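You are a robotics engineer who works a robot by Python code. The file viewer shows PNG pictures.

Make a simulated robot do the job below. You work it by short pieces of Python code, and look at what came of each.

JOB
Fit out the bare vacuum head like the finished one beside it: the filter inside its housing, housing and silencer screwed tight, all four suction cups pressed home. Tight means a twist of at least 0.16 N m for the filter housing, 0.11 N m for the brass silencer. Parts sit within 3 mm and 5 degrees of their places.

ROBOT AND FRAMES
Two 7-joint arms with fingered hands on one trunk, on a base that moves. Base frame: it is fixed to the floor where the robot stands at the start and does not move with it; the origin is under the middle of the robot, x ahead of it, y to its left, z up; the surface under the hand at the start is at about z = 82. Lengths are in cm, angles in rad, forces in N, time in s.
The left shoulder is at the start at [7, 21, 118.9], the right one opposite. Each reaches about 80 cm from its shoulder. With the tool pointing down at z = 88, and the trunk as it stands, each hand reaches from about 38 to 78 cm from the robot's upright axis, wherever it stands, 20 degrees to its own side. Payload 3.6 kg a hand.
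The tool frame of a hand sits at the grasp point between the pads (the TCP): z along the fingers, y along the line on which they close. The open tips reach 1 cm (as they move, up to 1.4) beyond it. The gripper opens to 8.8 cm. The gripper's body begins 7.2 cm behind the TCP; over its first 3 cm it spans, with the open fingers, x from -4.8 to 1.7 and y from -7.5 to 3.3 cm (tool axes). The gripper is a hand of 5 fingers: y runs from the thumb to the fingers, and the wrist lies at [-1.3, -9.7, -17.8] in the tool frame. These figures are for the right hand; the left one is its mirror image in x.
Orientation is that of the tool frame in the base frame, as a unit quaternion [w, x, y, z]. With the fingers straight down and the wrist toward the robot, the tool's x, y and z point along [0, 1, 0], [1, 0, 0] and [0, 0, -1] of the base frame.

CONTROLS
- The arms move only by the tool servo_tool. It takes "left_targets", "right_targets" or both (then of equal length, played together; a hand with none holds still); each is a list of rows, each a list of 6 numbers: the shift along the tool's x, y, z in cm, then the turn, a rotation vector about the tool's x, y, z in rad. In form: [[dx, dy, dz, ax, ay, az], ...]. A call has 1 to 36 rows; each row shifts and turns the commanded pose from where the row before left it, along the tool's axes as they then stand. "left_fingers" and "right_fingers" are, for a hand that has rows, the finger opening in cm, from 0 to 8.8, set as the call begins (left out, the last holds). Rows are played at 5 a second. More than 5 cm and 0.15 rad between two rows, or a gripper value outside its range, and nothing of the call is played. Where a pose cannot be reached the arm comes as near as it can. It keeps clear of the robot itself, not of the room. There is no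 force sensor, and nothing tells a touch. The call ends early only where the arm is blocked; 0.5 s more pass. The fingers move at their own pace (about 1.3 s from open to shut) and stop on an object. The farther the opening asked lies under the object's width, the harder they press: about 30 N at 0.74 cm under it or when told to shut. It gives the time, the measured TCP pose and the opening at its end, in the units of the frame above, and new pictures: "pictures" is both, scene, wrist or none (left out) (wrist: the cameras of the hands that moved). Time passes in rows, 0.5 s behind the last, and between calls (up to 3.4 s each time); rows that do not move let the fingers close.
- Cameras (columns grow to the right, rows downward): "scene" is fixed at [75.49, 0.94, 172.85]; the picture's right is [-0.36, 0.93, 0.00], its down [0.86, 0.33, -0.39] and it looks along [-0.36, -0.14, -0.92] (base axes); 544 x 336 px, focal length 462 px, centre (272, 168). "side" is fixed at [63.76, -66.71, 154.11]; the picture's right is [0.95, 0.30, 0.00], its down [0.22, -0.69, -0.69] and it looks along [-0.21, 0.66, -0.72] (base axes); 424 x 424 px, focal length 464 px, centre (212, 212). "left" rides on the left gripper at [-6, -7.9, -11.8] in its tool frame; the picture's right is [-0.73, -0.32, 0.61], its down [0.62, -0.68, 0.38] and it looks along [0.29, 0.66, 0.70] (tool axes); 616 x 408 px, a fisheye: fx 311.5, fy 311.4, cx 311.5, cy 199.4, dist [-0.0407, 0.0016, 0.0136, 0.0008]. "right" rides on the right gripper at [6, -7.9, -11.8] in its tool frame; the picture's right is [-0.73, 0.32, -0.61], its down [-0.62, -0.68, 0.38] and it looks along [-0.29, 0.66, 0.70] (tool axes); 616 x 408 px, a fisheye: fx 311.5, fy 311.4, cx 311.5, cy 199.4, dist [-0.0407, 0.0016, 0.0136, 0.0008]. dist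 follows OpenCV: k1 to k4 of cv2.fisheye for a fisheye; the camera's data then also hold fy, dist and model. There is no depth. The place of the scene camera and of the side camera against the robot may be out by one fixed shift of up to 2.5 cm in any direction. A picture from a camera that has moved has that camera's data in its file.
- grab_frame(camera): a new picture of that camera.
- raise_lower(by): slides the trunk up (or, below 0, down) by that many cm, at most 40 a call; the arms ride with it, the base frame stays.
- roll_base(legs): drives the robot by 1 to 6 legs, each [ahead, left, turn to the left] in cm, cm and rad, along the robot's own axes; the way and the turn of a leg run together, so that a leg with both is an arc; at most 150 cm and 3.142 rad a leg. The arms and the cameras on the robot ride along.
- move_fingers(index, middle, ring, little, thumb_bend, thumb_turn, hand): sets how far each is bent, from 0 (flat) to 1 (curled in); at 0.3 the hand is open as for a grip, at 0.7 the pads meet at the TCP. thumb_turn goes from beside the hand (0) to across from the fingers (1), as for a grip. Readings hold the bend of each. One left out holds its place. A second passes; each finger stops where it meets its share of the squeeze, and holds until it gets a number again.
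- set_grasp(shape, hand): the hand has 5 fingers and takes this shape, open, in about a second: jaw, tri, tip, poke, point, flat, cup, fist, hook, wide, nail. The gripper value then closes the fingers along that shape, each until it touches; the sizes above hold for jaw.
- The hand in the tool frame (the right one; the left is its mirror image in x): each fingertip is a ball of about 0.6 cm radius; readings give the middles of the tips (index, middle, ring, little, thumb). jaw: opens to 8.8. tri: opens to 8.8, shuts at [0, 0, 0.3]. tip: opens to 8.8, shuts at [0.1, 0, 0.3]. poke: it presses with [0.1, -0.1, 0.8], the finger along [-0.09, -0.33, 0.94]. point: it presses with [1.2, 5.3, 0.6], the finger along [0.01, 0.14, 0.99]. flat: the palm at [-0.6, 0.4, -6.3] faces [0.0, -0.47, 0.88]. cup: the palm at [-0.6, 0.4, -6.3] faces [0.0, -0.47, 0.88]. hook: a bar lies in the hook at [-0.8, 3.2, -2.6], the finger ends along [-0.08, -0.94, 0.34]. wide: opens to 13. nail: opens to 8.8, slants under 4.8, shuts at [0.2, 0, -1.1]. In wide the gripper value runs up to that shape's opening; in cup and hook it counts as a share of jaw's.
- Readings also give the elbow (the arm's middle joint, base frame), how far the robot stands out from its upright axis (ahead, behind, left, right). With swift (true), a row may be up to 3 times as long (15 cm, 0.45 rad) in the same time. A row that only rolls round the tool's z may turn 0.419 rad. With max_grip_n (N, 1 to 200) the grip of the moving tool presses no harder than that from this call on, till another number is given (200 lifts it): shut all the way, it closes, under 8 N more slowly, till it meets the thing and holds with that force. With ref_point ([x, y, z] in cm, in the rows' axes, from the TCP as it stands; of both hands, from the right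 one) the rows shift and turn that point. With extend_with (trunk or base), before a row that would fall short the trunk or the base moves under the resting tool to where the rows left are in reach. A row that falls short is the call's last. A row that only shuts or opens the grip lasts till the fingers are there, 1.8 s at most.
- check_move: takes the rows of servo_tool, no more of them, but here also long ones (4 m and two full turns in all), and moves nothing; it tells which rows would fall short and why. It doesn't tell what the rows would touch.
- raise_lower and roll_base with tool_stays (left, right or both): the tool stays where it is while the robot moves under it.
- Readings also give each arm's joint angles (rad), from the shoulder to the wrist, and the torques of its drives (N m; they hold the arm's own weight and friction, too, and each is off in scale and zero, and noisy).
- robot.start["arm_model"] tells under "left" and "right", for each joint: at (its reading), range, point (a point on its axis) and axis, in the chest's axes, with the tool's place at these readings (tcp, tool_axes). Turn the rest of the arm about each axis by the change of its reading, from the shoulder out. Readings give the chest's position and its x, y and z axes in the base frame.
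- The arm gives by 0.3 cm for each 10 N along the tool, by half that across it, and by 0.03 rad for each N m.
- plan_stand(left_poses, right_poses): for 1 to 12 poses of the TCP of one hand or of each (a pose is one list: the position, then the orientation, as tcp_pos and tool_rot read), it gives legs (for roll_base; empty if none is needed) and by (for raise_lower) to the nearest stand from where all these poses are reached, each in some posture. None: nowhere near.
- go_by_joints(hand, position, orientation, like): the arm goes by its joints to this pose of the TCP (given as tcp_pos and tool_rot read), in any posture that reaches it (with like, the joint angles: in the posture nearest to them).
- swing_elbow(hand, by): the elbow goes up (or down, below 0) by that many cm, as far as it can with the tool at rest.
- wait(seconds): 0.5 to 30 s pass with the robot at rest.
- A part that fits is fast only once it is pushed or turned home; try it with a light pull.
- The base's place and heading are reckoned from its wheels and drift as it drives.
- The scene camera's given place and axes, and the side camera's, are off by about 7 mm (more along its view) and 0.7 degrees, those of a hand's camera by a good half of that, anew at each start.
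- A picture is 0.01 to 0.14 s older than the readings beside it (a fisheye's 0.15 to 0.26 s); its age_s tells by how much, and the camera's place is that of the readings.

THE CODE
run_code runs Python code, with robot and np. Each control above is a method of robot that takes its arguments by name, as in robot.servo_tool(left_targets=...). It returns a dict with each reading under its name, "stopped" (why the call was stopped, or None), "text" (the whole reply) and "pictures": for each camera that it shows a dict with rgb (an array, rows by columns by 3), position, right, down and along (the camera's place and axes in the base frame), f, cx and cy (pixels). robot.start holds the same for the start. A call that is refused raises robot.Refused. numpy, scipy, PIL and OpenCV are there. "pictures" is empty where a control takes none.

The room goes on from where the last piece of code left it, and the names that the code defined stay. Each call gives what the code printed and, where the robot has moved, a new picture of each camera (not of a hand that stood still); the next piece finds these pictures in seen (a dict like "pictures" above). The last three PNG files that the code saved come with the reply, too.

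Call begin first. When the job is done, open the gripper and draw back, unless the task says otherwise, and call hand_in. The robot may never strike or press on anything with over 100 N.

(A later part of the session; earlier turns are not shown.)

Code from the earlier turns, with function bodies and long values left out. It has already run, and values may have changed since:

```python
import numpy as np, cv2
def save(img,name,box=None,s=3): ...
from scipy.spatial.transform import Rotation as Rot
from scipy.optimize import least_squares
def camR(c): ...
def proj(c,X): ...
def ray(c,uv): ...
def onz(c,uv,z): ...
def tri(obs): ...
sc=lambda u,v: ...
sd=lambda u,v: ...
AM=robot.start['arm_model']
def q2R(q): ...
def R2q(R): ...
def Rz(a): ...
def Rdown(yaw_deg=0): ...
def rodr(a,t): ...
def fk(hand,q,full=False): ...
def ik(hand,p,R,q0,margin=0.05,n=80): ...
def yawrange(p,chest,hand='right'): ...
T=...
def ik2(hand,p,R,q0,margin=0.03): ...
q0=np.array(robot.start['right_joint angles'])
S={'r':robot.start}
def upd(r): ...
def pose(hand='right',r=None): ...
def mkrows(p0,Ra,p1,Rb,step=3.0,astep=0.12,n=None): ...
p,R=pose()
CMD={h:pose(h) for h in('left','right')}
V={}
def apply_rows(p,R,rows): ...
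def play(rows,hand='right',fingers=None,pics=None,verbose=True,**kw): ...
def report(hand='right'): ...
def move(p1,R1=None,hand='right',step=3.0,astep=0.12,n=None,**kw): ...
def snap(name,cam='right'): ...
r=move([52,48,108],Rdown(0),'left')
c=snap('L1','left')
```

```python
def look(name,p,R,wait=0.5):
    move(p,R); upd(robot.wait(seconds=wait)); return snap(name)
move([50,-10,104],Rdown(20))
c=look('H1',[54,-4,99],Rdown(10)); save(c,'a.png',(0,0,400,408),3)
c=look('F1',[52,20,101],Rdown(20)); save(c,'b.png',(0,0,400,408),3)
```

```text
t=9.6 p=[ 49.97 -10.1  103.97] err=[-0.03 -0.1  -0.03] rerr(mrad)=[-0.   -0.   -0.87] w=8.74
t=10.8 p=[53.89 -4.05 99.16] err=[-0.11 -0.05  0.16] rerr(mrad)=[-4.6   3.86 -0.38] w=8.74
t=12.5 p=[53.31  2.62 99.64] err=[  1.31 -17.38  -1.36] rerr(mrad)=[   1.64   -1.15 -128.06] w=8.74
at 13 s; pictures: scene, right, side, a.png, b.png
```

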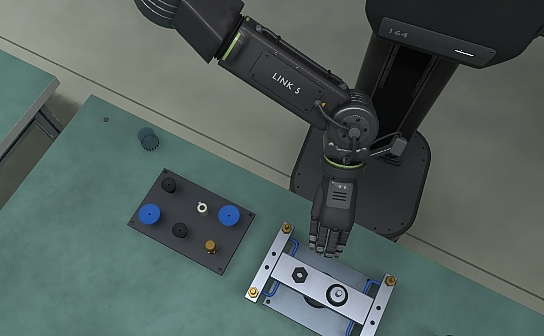

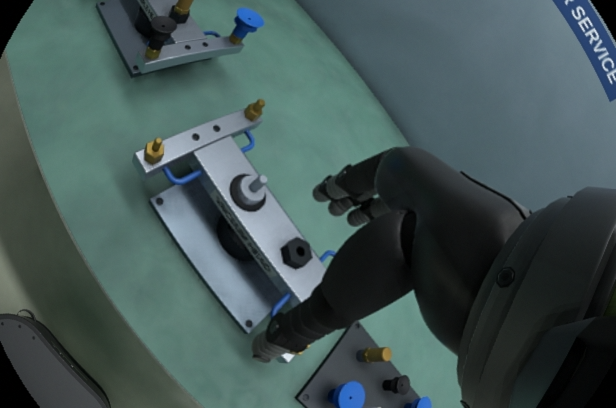

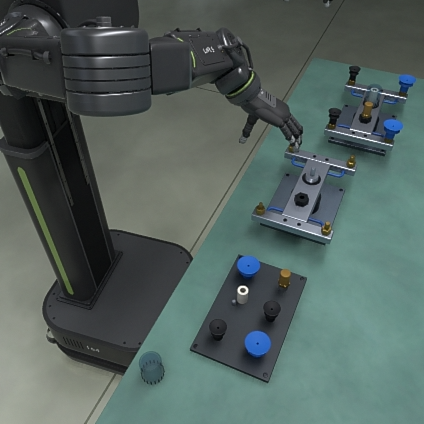

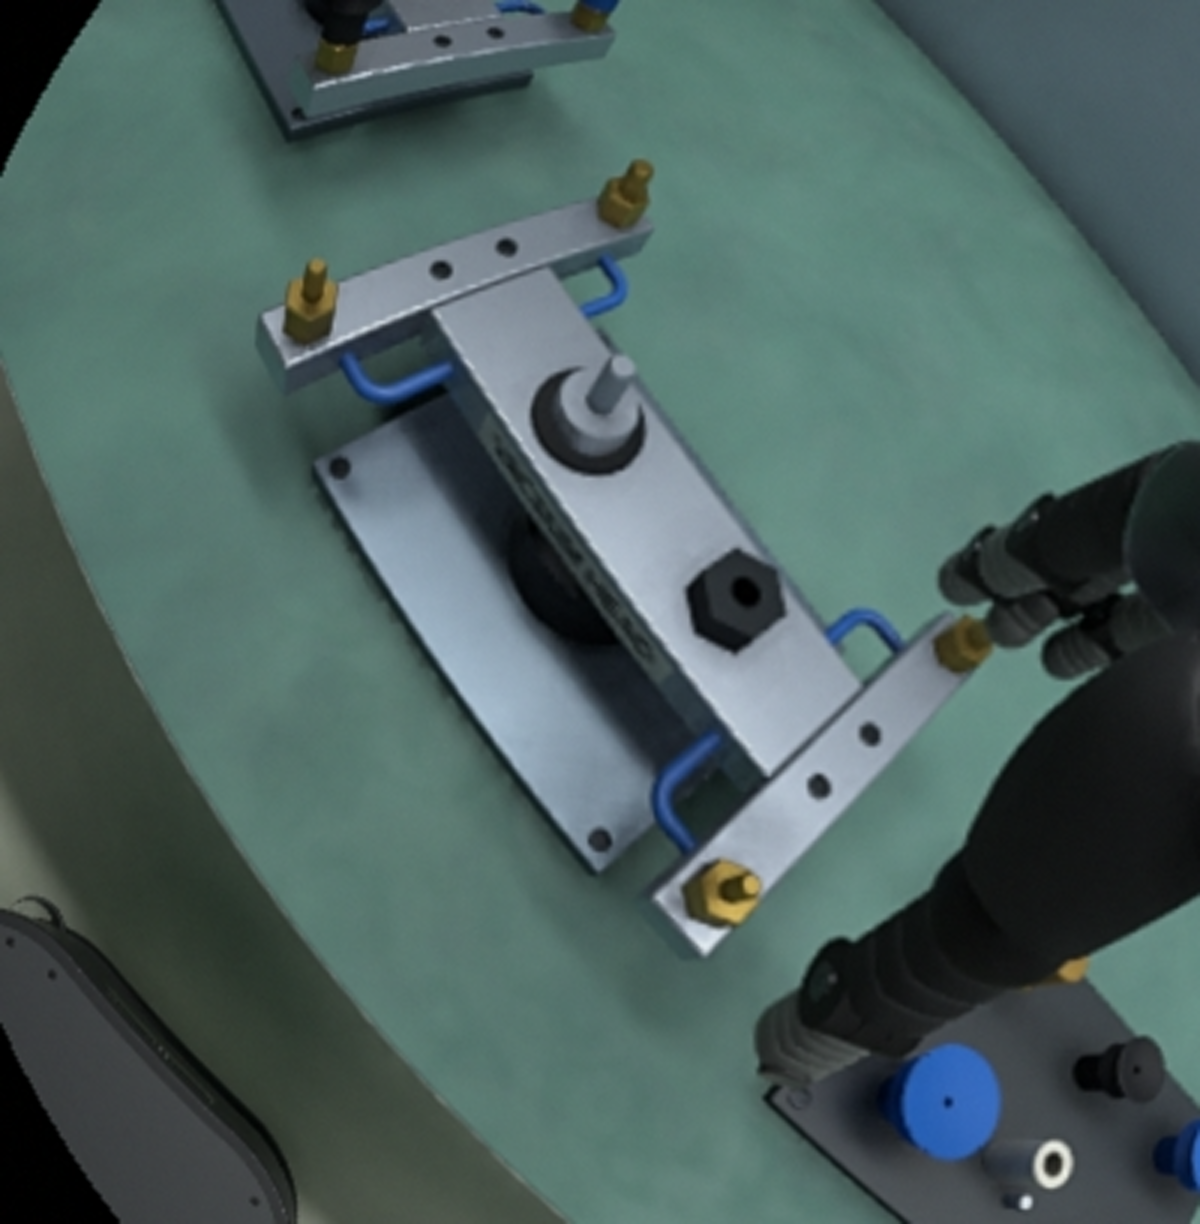

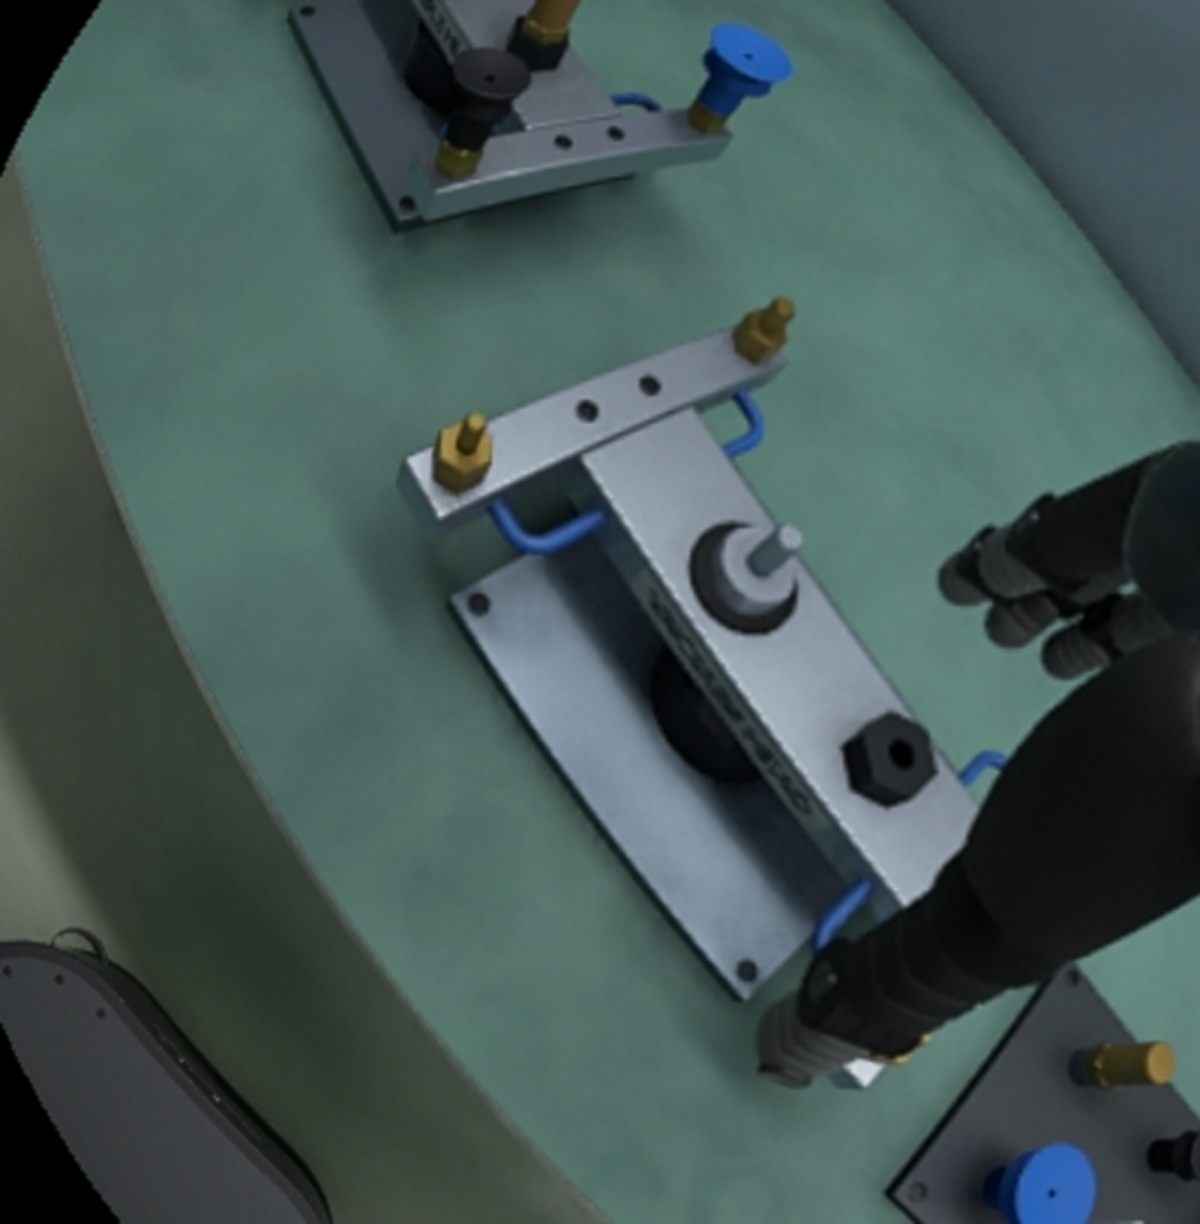

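```python
print(S['r']['text'])
CMD['right']=pose()
p,R=pose()
for tp,y in (([52,20,101],20),([55,18,101],45),([57,18,101],60),([56,15,92],30),([56,15,92],50),([68.5,14,92],30)):
    c=robot.check_move(right_targets=mkrows(p,R,np.array(tp),Rdown(y))); print(tp,y,c['text'][:420])
print(c.keys())
```

```text
time_s: 13.0
left_tcp_pos: [51.95, 48.06, 108.01]
left_tool_rot: [-0.001, 0.707, 0.708, -0.001]
left_width: 8.8
left_shape: jaw
left_bend: [0.3, 0.3, 0.3, 0.3, 0.3, 0.97]
left_fingertips: [[-0.55, 4.87, 0.15], [0.94, 4.96, 0.32], [2.31, 5.01, -0.01], [3.57, 4.96, -1.57], [0.02, -5.02, 0.1]]
left_joint angles: [2.176, 1.614, -1.923, 2.087, 1.37, -1.232, 0.51]
left_joint torques: [8.59, -5.14, 5.08, -0.43, -0.18, 0.33, -0.08]
left_elbow: [15.98, 60.04, 118.88]
right_tcp_pos: [53.35, 2.61, 99.56]
right_tool_rot: [0.001, 0.625, 0.78, 0.0]
right_width: 8.74
right_shape: jaw
right_bend: [0.3, 0.3, 0.3, 0.3, 0.3, 0.97]
right_fingertips: [[0.51, 4.87, 0.24], [-0.93, 5.01, 0.33], [-2.25, 5.01, 0.02], [-3.61, 4.81, -1.62], [0.04, -5.04, 0.09]]
right_joint angles: [-1.152, 2.562, 1.07, 2.204, 0.997, -1.08, 1.611]
right_joint torques: [7.76, -0.23, 4.86, -0.27, -0.41, 0.09, 0.11]
right_elbow: [39.34, -27.41, 128.69]
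trunk travel left (down, up): [-72.5, 21.5]
robot x, y, heading: [6.71, 8.3, 0.001]
stands out: [52.9, 26.7, 58.3, 42.7]
chest position: [7.3, 8.33, 118.91]
chest axes: [[1.0, 0.0005, -0.0022], [-0.0005, 1.0, -0.001], [0.0022, 0.001, 1.0]]
[52, 20, 101] 20 right hand would fall short: row 1, 2, 3, 4, 5, 6 (row 1: joint 1, 2 at its end (1 is at the shoulder); short by 2.9 cm and 0.017 rad; another posture of the arm reaches the last pose; with extend_with the robot looks for a place from which the rows are in reach)
right fingertips at the last pose, as now bent (base frame): [[56.4, 22.2, 100.9], [57.0, 20.9, 100.8], [57.5, 19.6, 101.1], [57.7, 18.3, 102.7], [47.3, 18.
[55, 18, 101] 45 right hand would fall short: row 1, 2, 3, 4, 5, 6 (row 1: joint 1, 2 at its end (1 is at the shoulder); short by 2.5 cm and 0.087 rad; another posture of the arm reaches the last pose; with extend_with the robot looks for a place from which the rows are in reach)
right fingertips at the last pose, as now bent (base frame): [[58.1, 21.9, 100.9], [59.2, 21.0, 100.8], [60.1, 20.0, 101.1], [60.9, 18.9, 102.7], [51.5, 14.
[57, 18, 101] 60 right hand would fall short: row 1, 2, 3, 4, 5, 6, 7 (row 1: joint 1, 2 at its end (1 is at the shoulder); short by 2.1 cm and 0.105 rad; another posture of the arm reaches the last pose; with extend_with the robot looks for a place from which the rows are in reach)
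right fingertips at the last pose, as now bent (base frame): [[59.0, 22.5, 100.9], [60.3, 21.9, 100.8], [61.5, 21.2, 101.1], [62.5, 20.4, 102.7], [54.5, 
[56, 15, 92] 30 right hand would fall short: row 1, 2, 3, 4, 5 (row 1: joint 1, 2 at its end (1 is at the shoulder); short by 2.9 cm and 0.052 rad; another posture of the arm reaches the last pose; with extend_with the robot looks for a place from which the rows are in reach)
right fingertips at the last pose, as now bent (base frame): [[60.0, 18.0, 91.9], [60.8, 16.8, 91.8], [61.5, 15.6, 92.1], [62.0, 14.4, 93.7], [51.7, 12.6, 92.0
[56, 15, 92] 50 right hand would fall short: row 1, 2, 3, 4, 5, 6 (row 1: joint 1, 2 at its end (1 is at the shoulder); short by 2.4 cm and 0.105 rad; another posture of the arm reaches the last pose; with extend_with the robot looks for a place from which the rows are in reach)
right fingertips at the last pose, as now bent (base frame): [[58.7, 19.1, 91.9], [59.9, 18.3, 91.8], [61.0, 17.4, 92.1], [61.8, 16.4, 93.7], [52.8, 11.2, 9
[68.5, 14, 92] 30 right hand would fall short: row 1, 2, 3, 4, 5, 6, 7 (row 1: joint 1, 2 at its end (1 is at the shoulder); short by 2.8 cm and 0.035 rad; another posture of the arm reaches the last pose; with extend_with the robot looks for a place from which the rows are in reach)
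right fingertips at the last pose, as now bent (base frame): [[72.5, 17.0, 91.9], [73.3, 15.8, 91.8], [74.0, 14.6, 92.1], [74.4, 13.4, 93.7], [64.2, 11.6
dict_keys(['stopped', 'text', 'right hand would fall short', 'right fingertips at the last pose, as now bent (base frame)', 'pictures'])
at 13 s; pictures: scene, side
```

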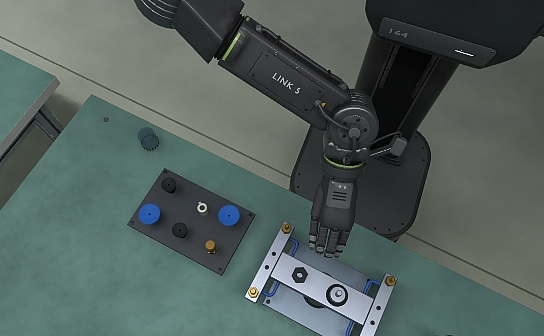

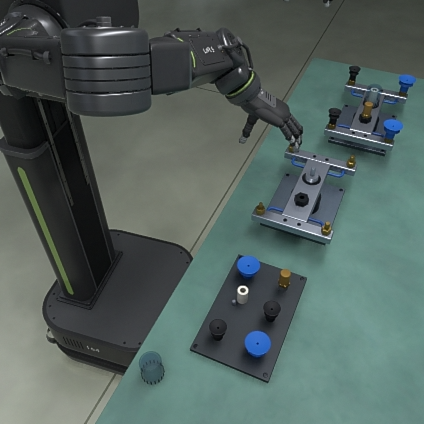

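```python
def chest(): 
    r=S['r']; return np.array(r['chest position']),np.array(r['chest axes']).T
def yawrange(p,ch,q0=[1.9,0.9,-1.6,1.9,1.4,-1.0,1.0],y0=40):
    res=[]
    qs,ok=ik('right',np.array(p)-ch,Rdown(y0),q0,n=200)
    if not ok: return None
    for s in(-1,1):
        q=qs;y=y0
        while abs(y)<200:
            q2,ok=ik('right',np.array(p)-ch,Rdown(y+s*10),q)
            if not ok: break
            q=q2;y+=s*10
        res.append(y)
    return res,qs
for dz in (0,5,10):
    print(dz)
    for k,v in T.items(): print(' ',k,yawrange(v,chest()[0]+[0,0,dz]))
```

```text
0
  port ([-80, 130], array([ 1.55,  0.71, -1.84,  1.8 ,  1.13, -0.72,  0.6 ]))
  spig ([-70, 130], array([ 1.56,  0.5 , -1.85,  1.7 ,  1.08, -0.76,  0.76]))
  n4 ([-40, 90], array([ 1.53,  0.19, -1.83,  1.22,  1.33, -0.71,  0.49]))
  n3 ([-50, 140], array([ 1.58,  0.32, -1.87,  1.8 ,  0.92, -0.88,  1.07]))
  n2 ([-80, 110], array([ 1.53,  0.75, -1.81,  1.55,  1.44, -0.67,  0.17]))
  hous ([-70, 110], array([ 1.55,  1.68, -2.08,  1.68,  2.21, -0.64, -1.17]))
  sil ([-100, 120], array([ 1.44,  1.05, -1.88,  1.66,  1.52, -0.51, -0.1 ]))
  blueB ([-110, 90], array([ 1.33,  1.22, -1.78,  1.41,  2.08, -0.61, -0.85]))
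5
  port ([-80, 130], array([ 1.47,  0.68, -1.89,  1.74,  1.02, -0.64,  0.65]))
  spig ([-70, 130], array([ 1.48,  0.47, -1.9 ,  1.64,  0.98, -0.68,  0.8 ]))
  n4 ([-40, 90], array([ 1.45,  0.16, -1.88,  1.14,  1.3 , -0.62,  0.49]))
  n3 ([-50, 150], array([ 1.48,  0.3 , -1.92,  1.73,  0.8 , -0.83,  1.11]))
  n2 ([-80, 110], array([ 1.46,  0.71, -1.86,  1.49,  1.4 , -0.56,  0.17]))
  hous ([-120, 120], array([ 1.46,  1.56, -2.18,  1.57,  2.49, -0.5 , -1.43]))
  sil ([-100, 120], array([ 1.37,  0.98, -1.95,  1.56,  1.54, -0.39, -0.14]))
  blueB ([-120, 90], array([ 1.19,  1.15, -1.74,  1.3 ,  2.18, -0.54, -0.99]))
10
  port ([-80, 130], array([ 1.39,  0.63, -1.94,  1.64,  0.92, -0.55,  0.71]))
  spig ([-70, 130], array([ 1.39,  0.42, -1.94,  1.54,  0.88, -0.6 ,  0.85]))
  n4 ([-40, 80], array([ 1.37,  0.11, -1.93,  1.02,  1.29, -0.53,  0.46]))
  n3 ([-40, 140], array([ 1.37,  0.27, -1.95,  1.64,  0.7 , -0.77,  1.14]))
  n2 ([-80, 100], array([ 1.39,  0.66, -1.92,  1.39,  1.4 , -0.45,  0.16]))
  hous ([10, 140], array([ 0.97,  1.44, -1.83,  1.44,  2.75, -0.45, -1.7 ]))
  sil ([-110, 110], array([ 1.31,  0.89, -2.04,  1.43,  1.67, -0.25, -0.26]))
  blueB ([-130, 80], array([ 1.02,  1.05, -1.65,  1.14,  2.28, -0.52, -1.16]))
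at 13 s; pictures: none, as the robot has not moved
```

```python
def play(rows,hand='right',fingers=None,pics=None,verbose=True,**kw):
    r=None
    for i in range(0,len(rows),36):
        a={hand+'_targets':rows[i:i+36]}; a.update(kw)
        if fingers is not None: a[hand+'_fingers']=fingers
        if pics: a['pictures']=pics
        r=upd(robot.servo_tool(**a))
        CMD[hand]=apply_rows(*CMD[hand],rows[i:i+36])
        extra=[l for l in r['text'].split('\n') if 'short' in l or 'block' in l or 'stop' in l]
        if r['stopped'] or extra:
            print('!!',extra); report(hand); CMD[hand]=pose(hand); raise RuntimeError('move ended early')
    if verbose: report(hand)
    return r
move([52,-12,110],Rdown(20))
tp=np.array([54,-12,110.]); q,ok=ik('right',tp-chest()[0],Rdown(30),[1.55,0.9,-1.84,1.8,1.3,-0.72,0.4],n=200); print(q,ok)
r=upd(robot.go_by_joints(hand='right',position=list(tp),orientation=R2q(Rdown(30)),like=[float(x) for x in q]))
CMD['right']=(tp,Rdown(30)); report(); print(r['right_joint angles'],r['right_elbow'])
```

```text
t=15.0 p=[ 52.01 -11.94 110.06] err=[0.01 0.06 0.06] rerr(mrad)=[5.57 0.98 7.98] w=8.74
[ 1.94  1.19 -1.68  2.14  1.52 -1.11  0.49] True
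t=19.1 p=[ 53.94 -11.92 109.87] err=[-0.06  0.08 -0.13] rerr(mrad)=[-0.73  2.73 -0.03] w=8.74
[1.843, 1.194, -1.587, 2.152, 1.494, -1.133, 0.496] [27.46, -40.29, 123.22]
at 19 s; pictures: scene, right, side
```

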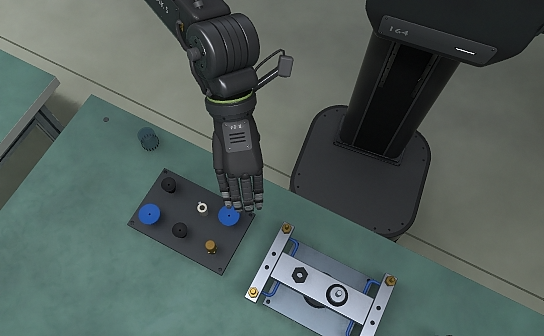

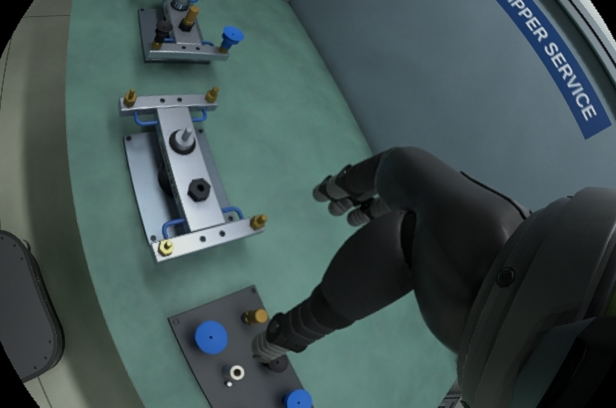

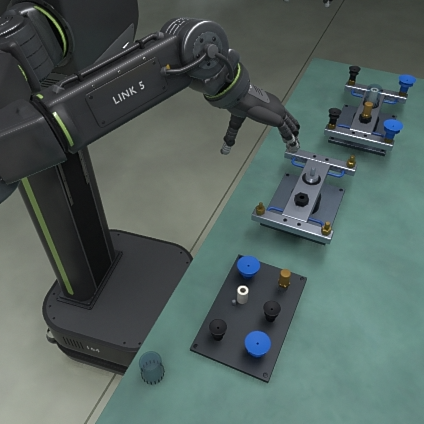

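```python
V['H0']=V.pop('F1')
snap('H2')
c=look('F1',[58,21,101],Rdown(40)); save(c,'a.png',(0,0,400,408),3)
c=look('H3',[62,2,99],Rdown(80)); save(c,'b.png',(0,0,400,408),3)
c=look('H4',[60,2,99],Rdown(-40)); save(c,'c.png',(0,0,400,408),3)
```

```text
t=22.2 p=[ 58.11  20.92 100.79] err=[ 0.11 -0.08 -0.21] rerr(mrad)=[-3.75  6.16 -7.23] w=8.74
t=24.8 p=[61.9   2.02 98.84] err=[-0.1   0.02 -0.16] rerr(mrad)=[ 2.17  1.82 -1.72] w=8.74
t=29.5 p=[60.04  2.06 99.02] err=[0.04 0.06 0.02] rerr(mrad)=[ 1.81  0.84 -1.71] w=8.74
at 30 s; pictures: scene, right, side, a.png, b.png, c.png
```

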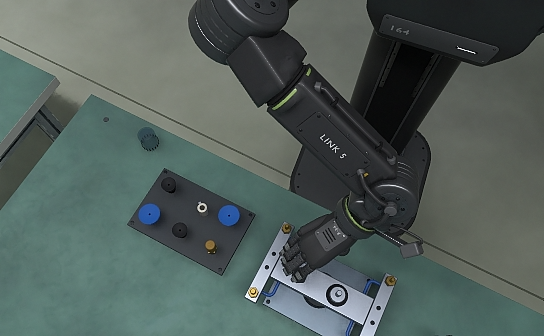

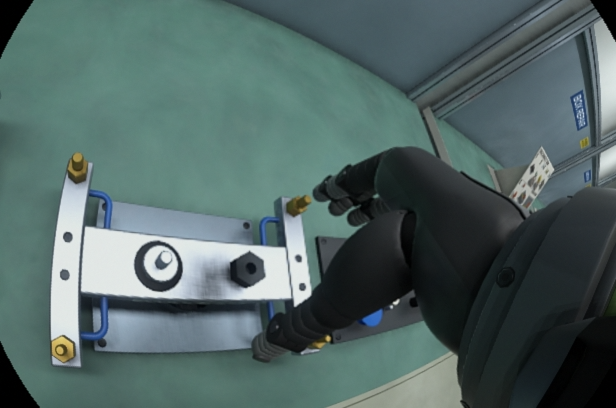

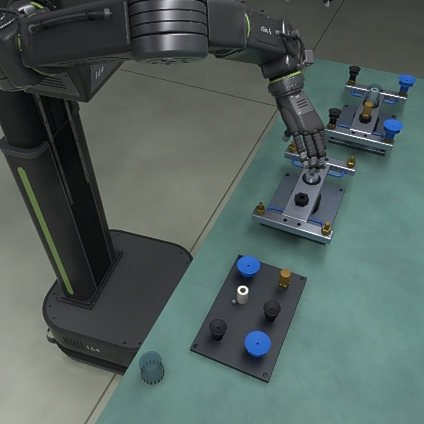

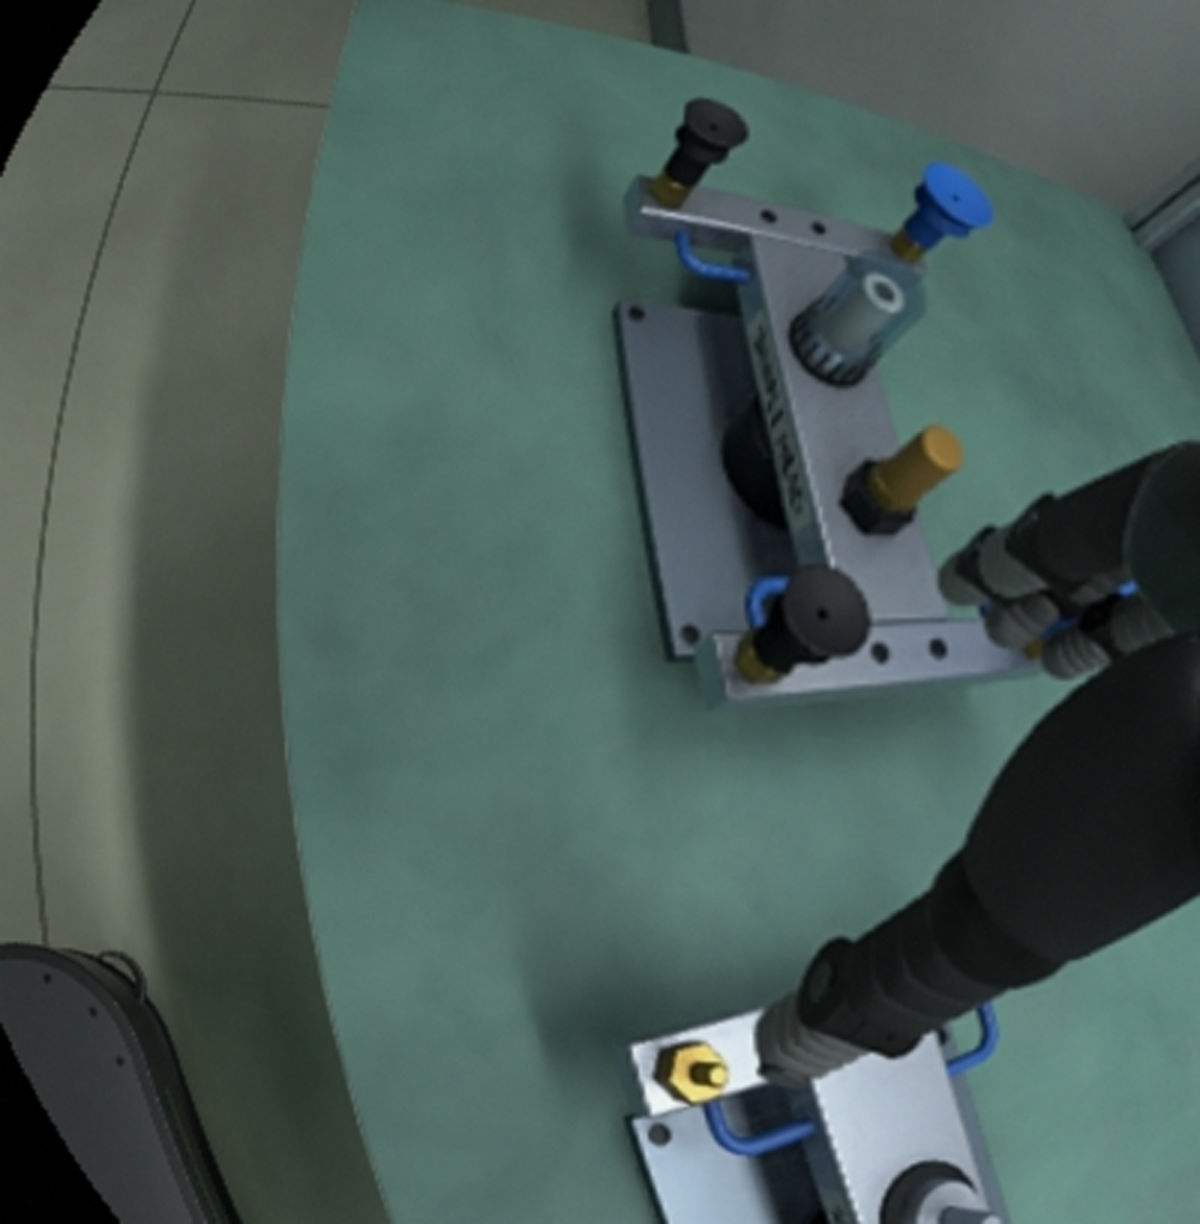

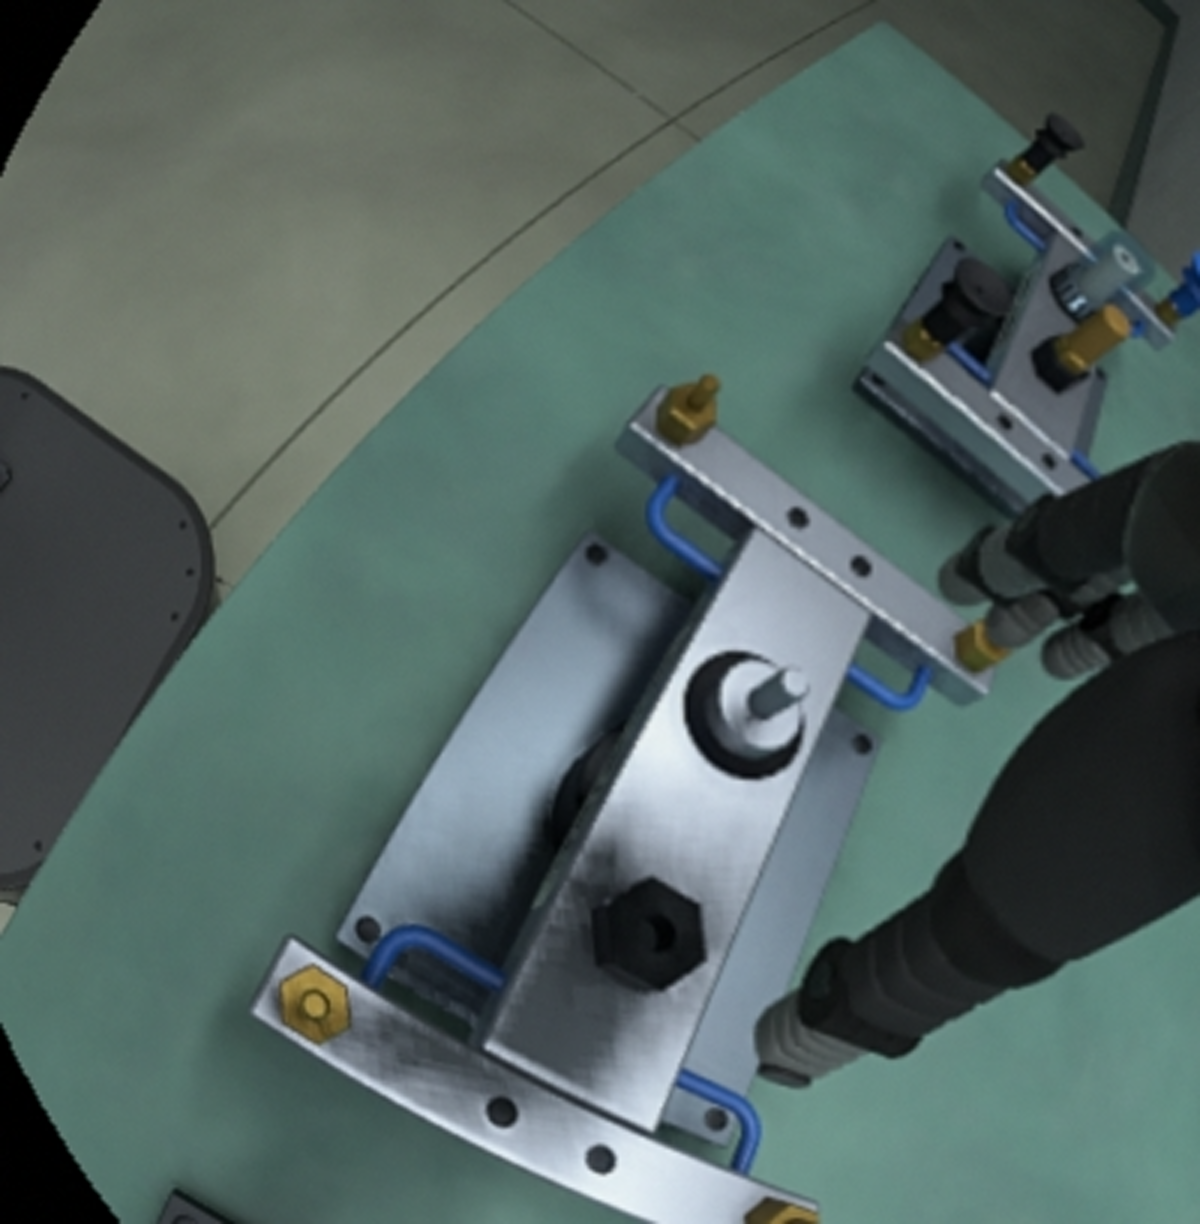

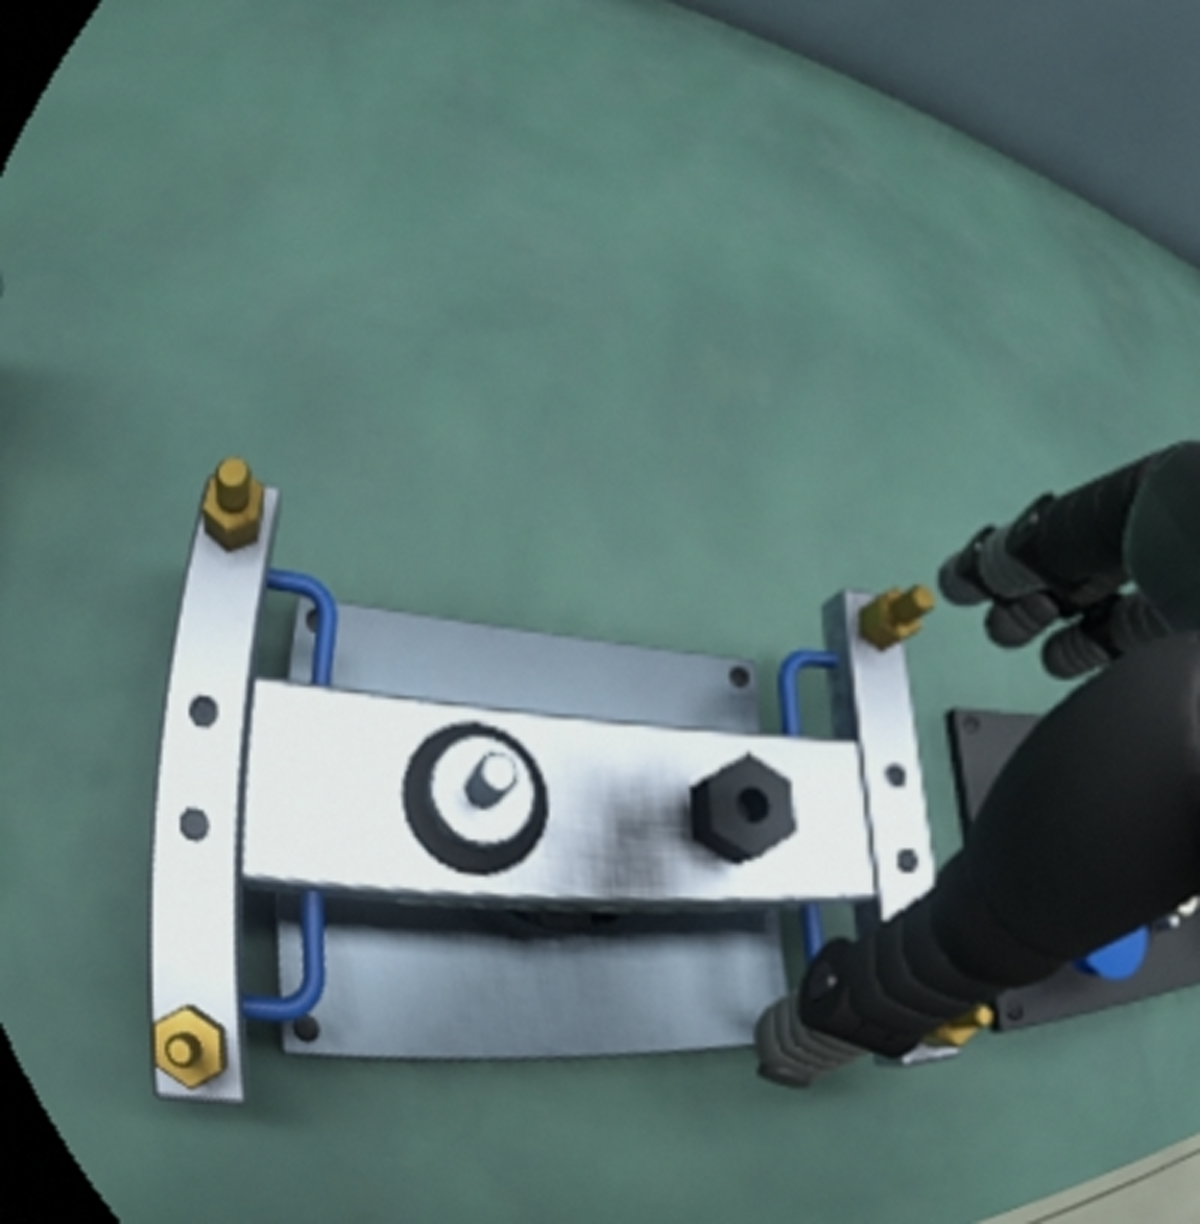

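```python
def Rtilt(yaw,ax=0,ay=0): return Rdown(yaw)@Rot.from_rotvec(np.radians([ax,ay,0])).as_matrix()
def Rcheck(p,R):
    c=robot.check_move(right_targets=mkrows(*CMD['right'],np.array(p,float),R)); t=c['text'].split('\n')[0]
    print(p,t[:200]); return t.startswith('every')
for name,p,R in (('H5',[57,-2,101],Rtilt(30,-25,0)),('H6',[58,-2,101],Rtilt(30,20,0)),('H7',[58,-2,102],Rtilt(20,0,25))):
    print(R[:,2])
    if Rcheck(p,R):
        c=look(name,p,R); save(c,name+'.png',(0,0,400,408),2)
```

```text
[ 0.37  0.21 -0.91]
[57, -2, 101] every row is in reach
t=32.8 p=[ 56.97  -2.04 101.  ] err=[-0.03 -0.04 -0.  ] rerr(mrad)=[-1.73 -0.83  0.35] w=8.74
[-0.3  -0.17 -0.94]
[58, -2, 101] every row is in reach
t=35.3 p=[ 58.    -1.89 100.95] err=[ 0.    0.11 -0.05] rerr(mrad)=[-1.42  0.58 -3.52] w=8.74
[-0.14  0.4  -0.91]
[58, -2, 102] every row is in reach
t=37.4 p=[ 57.94  -2.01 101.98] err=[-0.06 -0.01 -0.02] rerr(mrad)=[-4.67  4.8  -0.04] w=8.74
at 38 s; pictures: scene, right, side, H5.png, H6.png, H7.png
```

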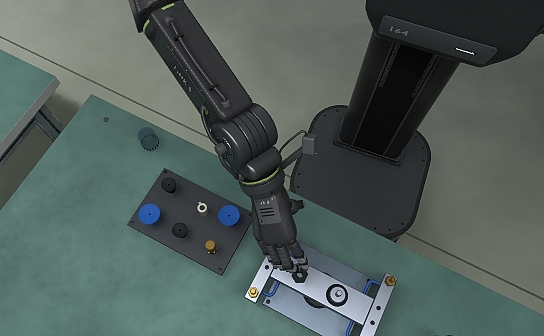

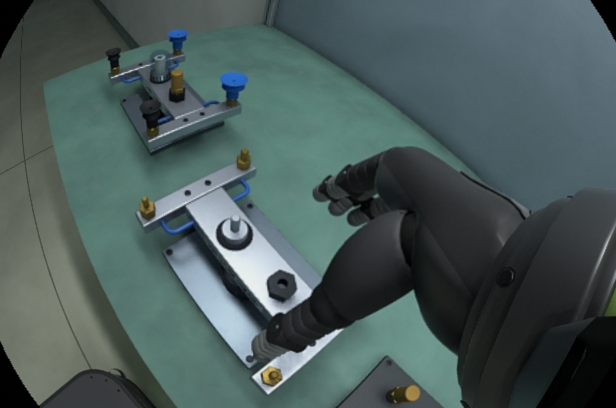

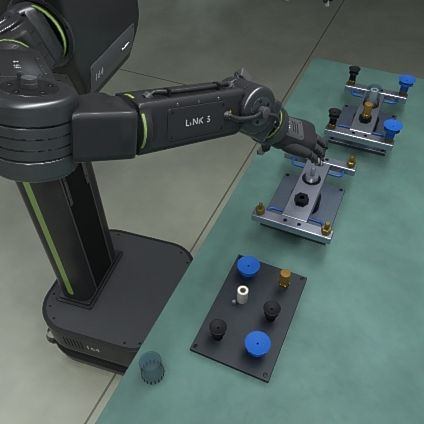

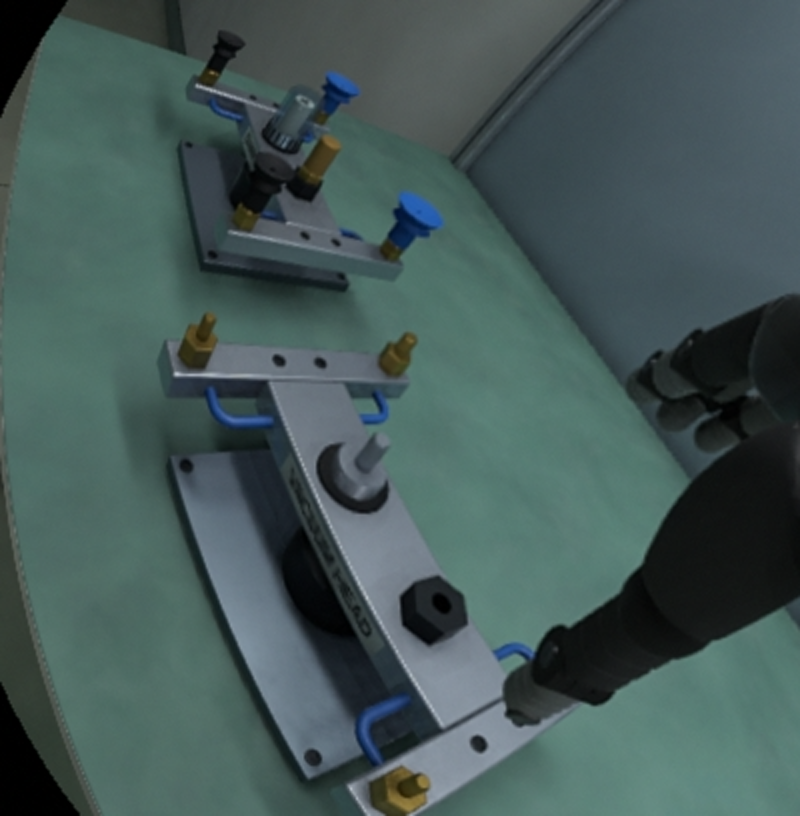

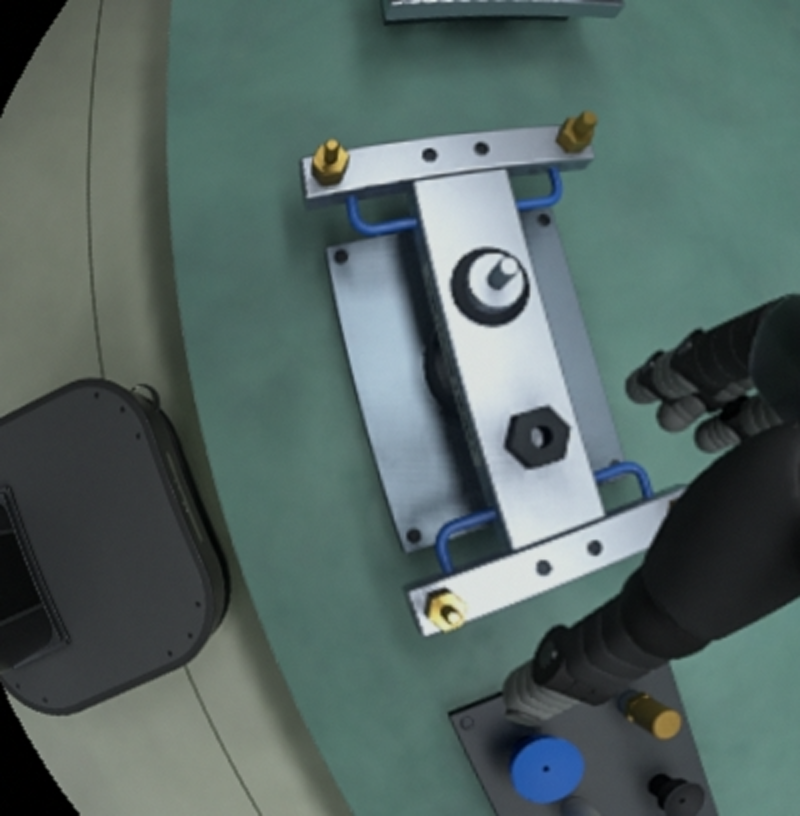

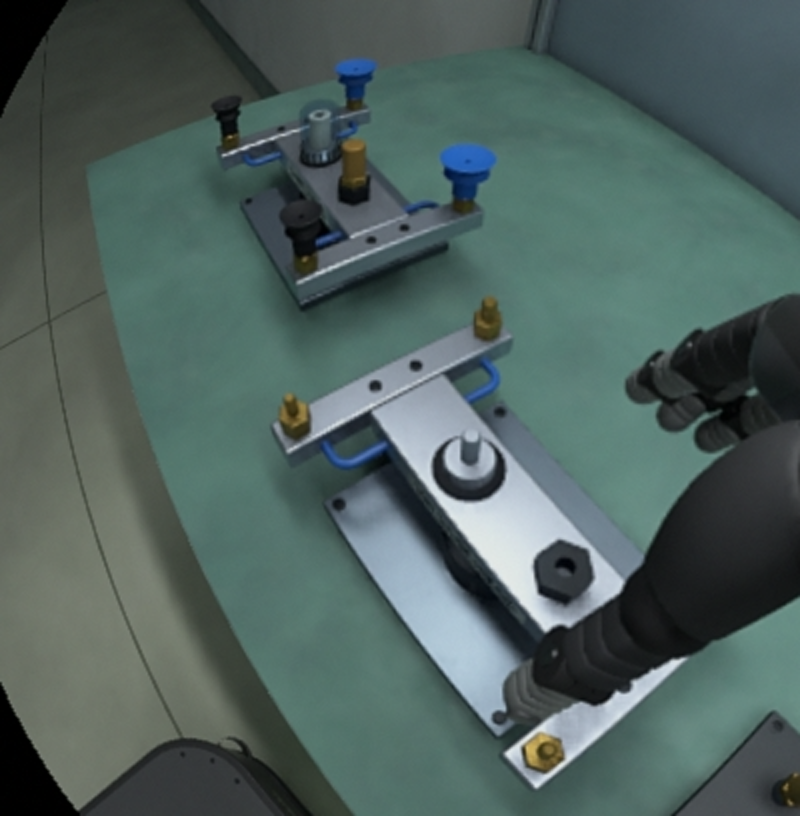

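```python
move([55,-22,101],Rdown(10))
for name,p,R in (('T1',[53,-31,95],Rdown(10)),('T2',[58,-24,95],Rdown(70)),('T3',[54,-29,95],Rdown(-45))):
    if Rcheck(p,R):
        c=look(name,p,R); save(c,name+'.png',(0,60,400,408),3)
```

```text
t=40.3 p=[ 54.88 -21.95 100.94] err=[-0.12  0.05 -0.06] rerr(mrad)=[ 4.35 -1.04 -0.38] w=8.74
[53, -31, 95] every row is in reach
t=41.7 p=[ 53.01 -31.06  94.97] err=[ 0.01 -0.06 -0.03] rerr(mrad)=[ 1.53 -1.29 -0.38] w=8.74
[58, -24, 95] every row is in reach
t=44.7 p=[ 57.77 -23.91  94.91] err=[-0.23  0.09 -0.09] rerr(mrad)=[4.29 1.27 1.34] w=8.74
[54, -29, 95] every row is in reach
t=49.2 p=[ 53.97 -28.96  95.07] err=[-0.03  0.04  0.07] rerr(mrad)=[ 0.77 -1.85  3.11] w=8.74
at 50 s; pictures: scene, right, side, T1.png, T2.png, T3.png
```

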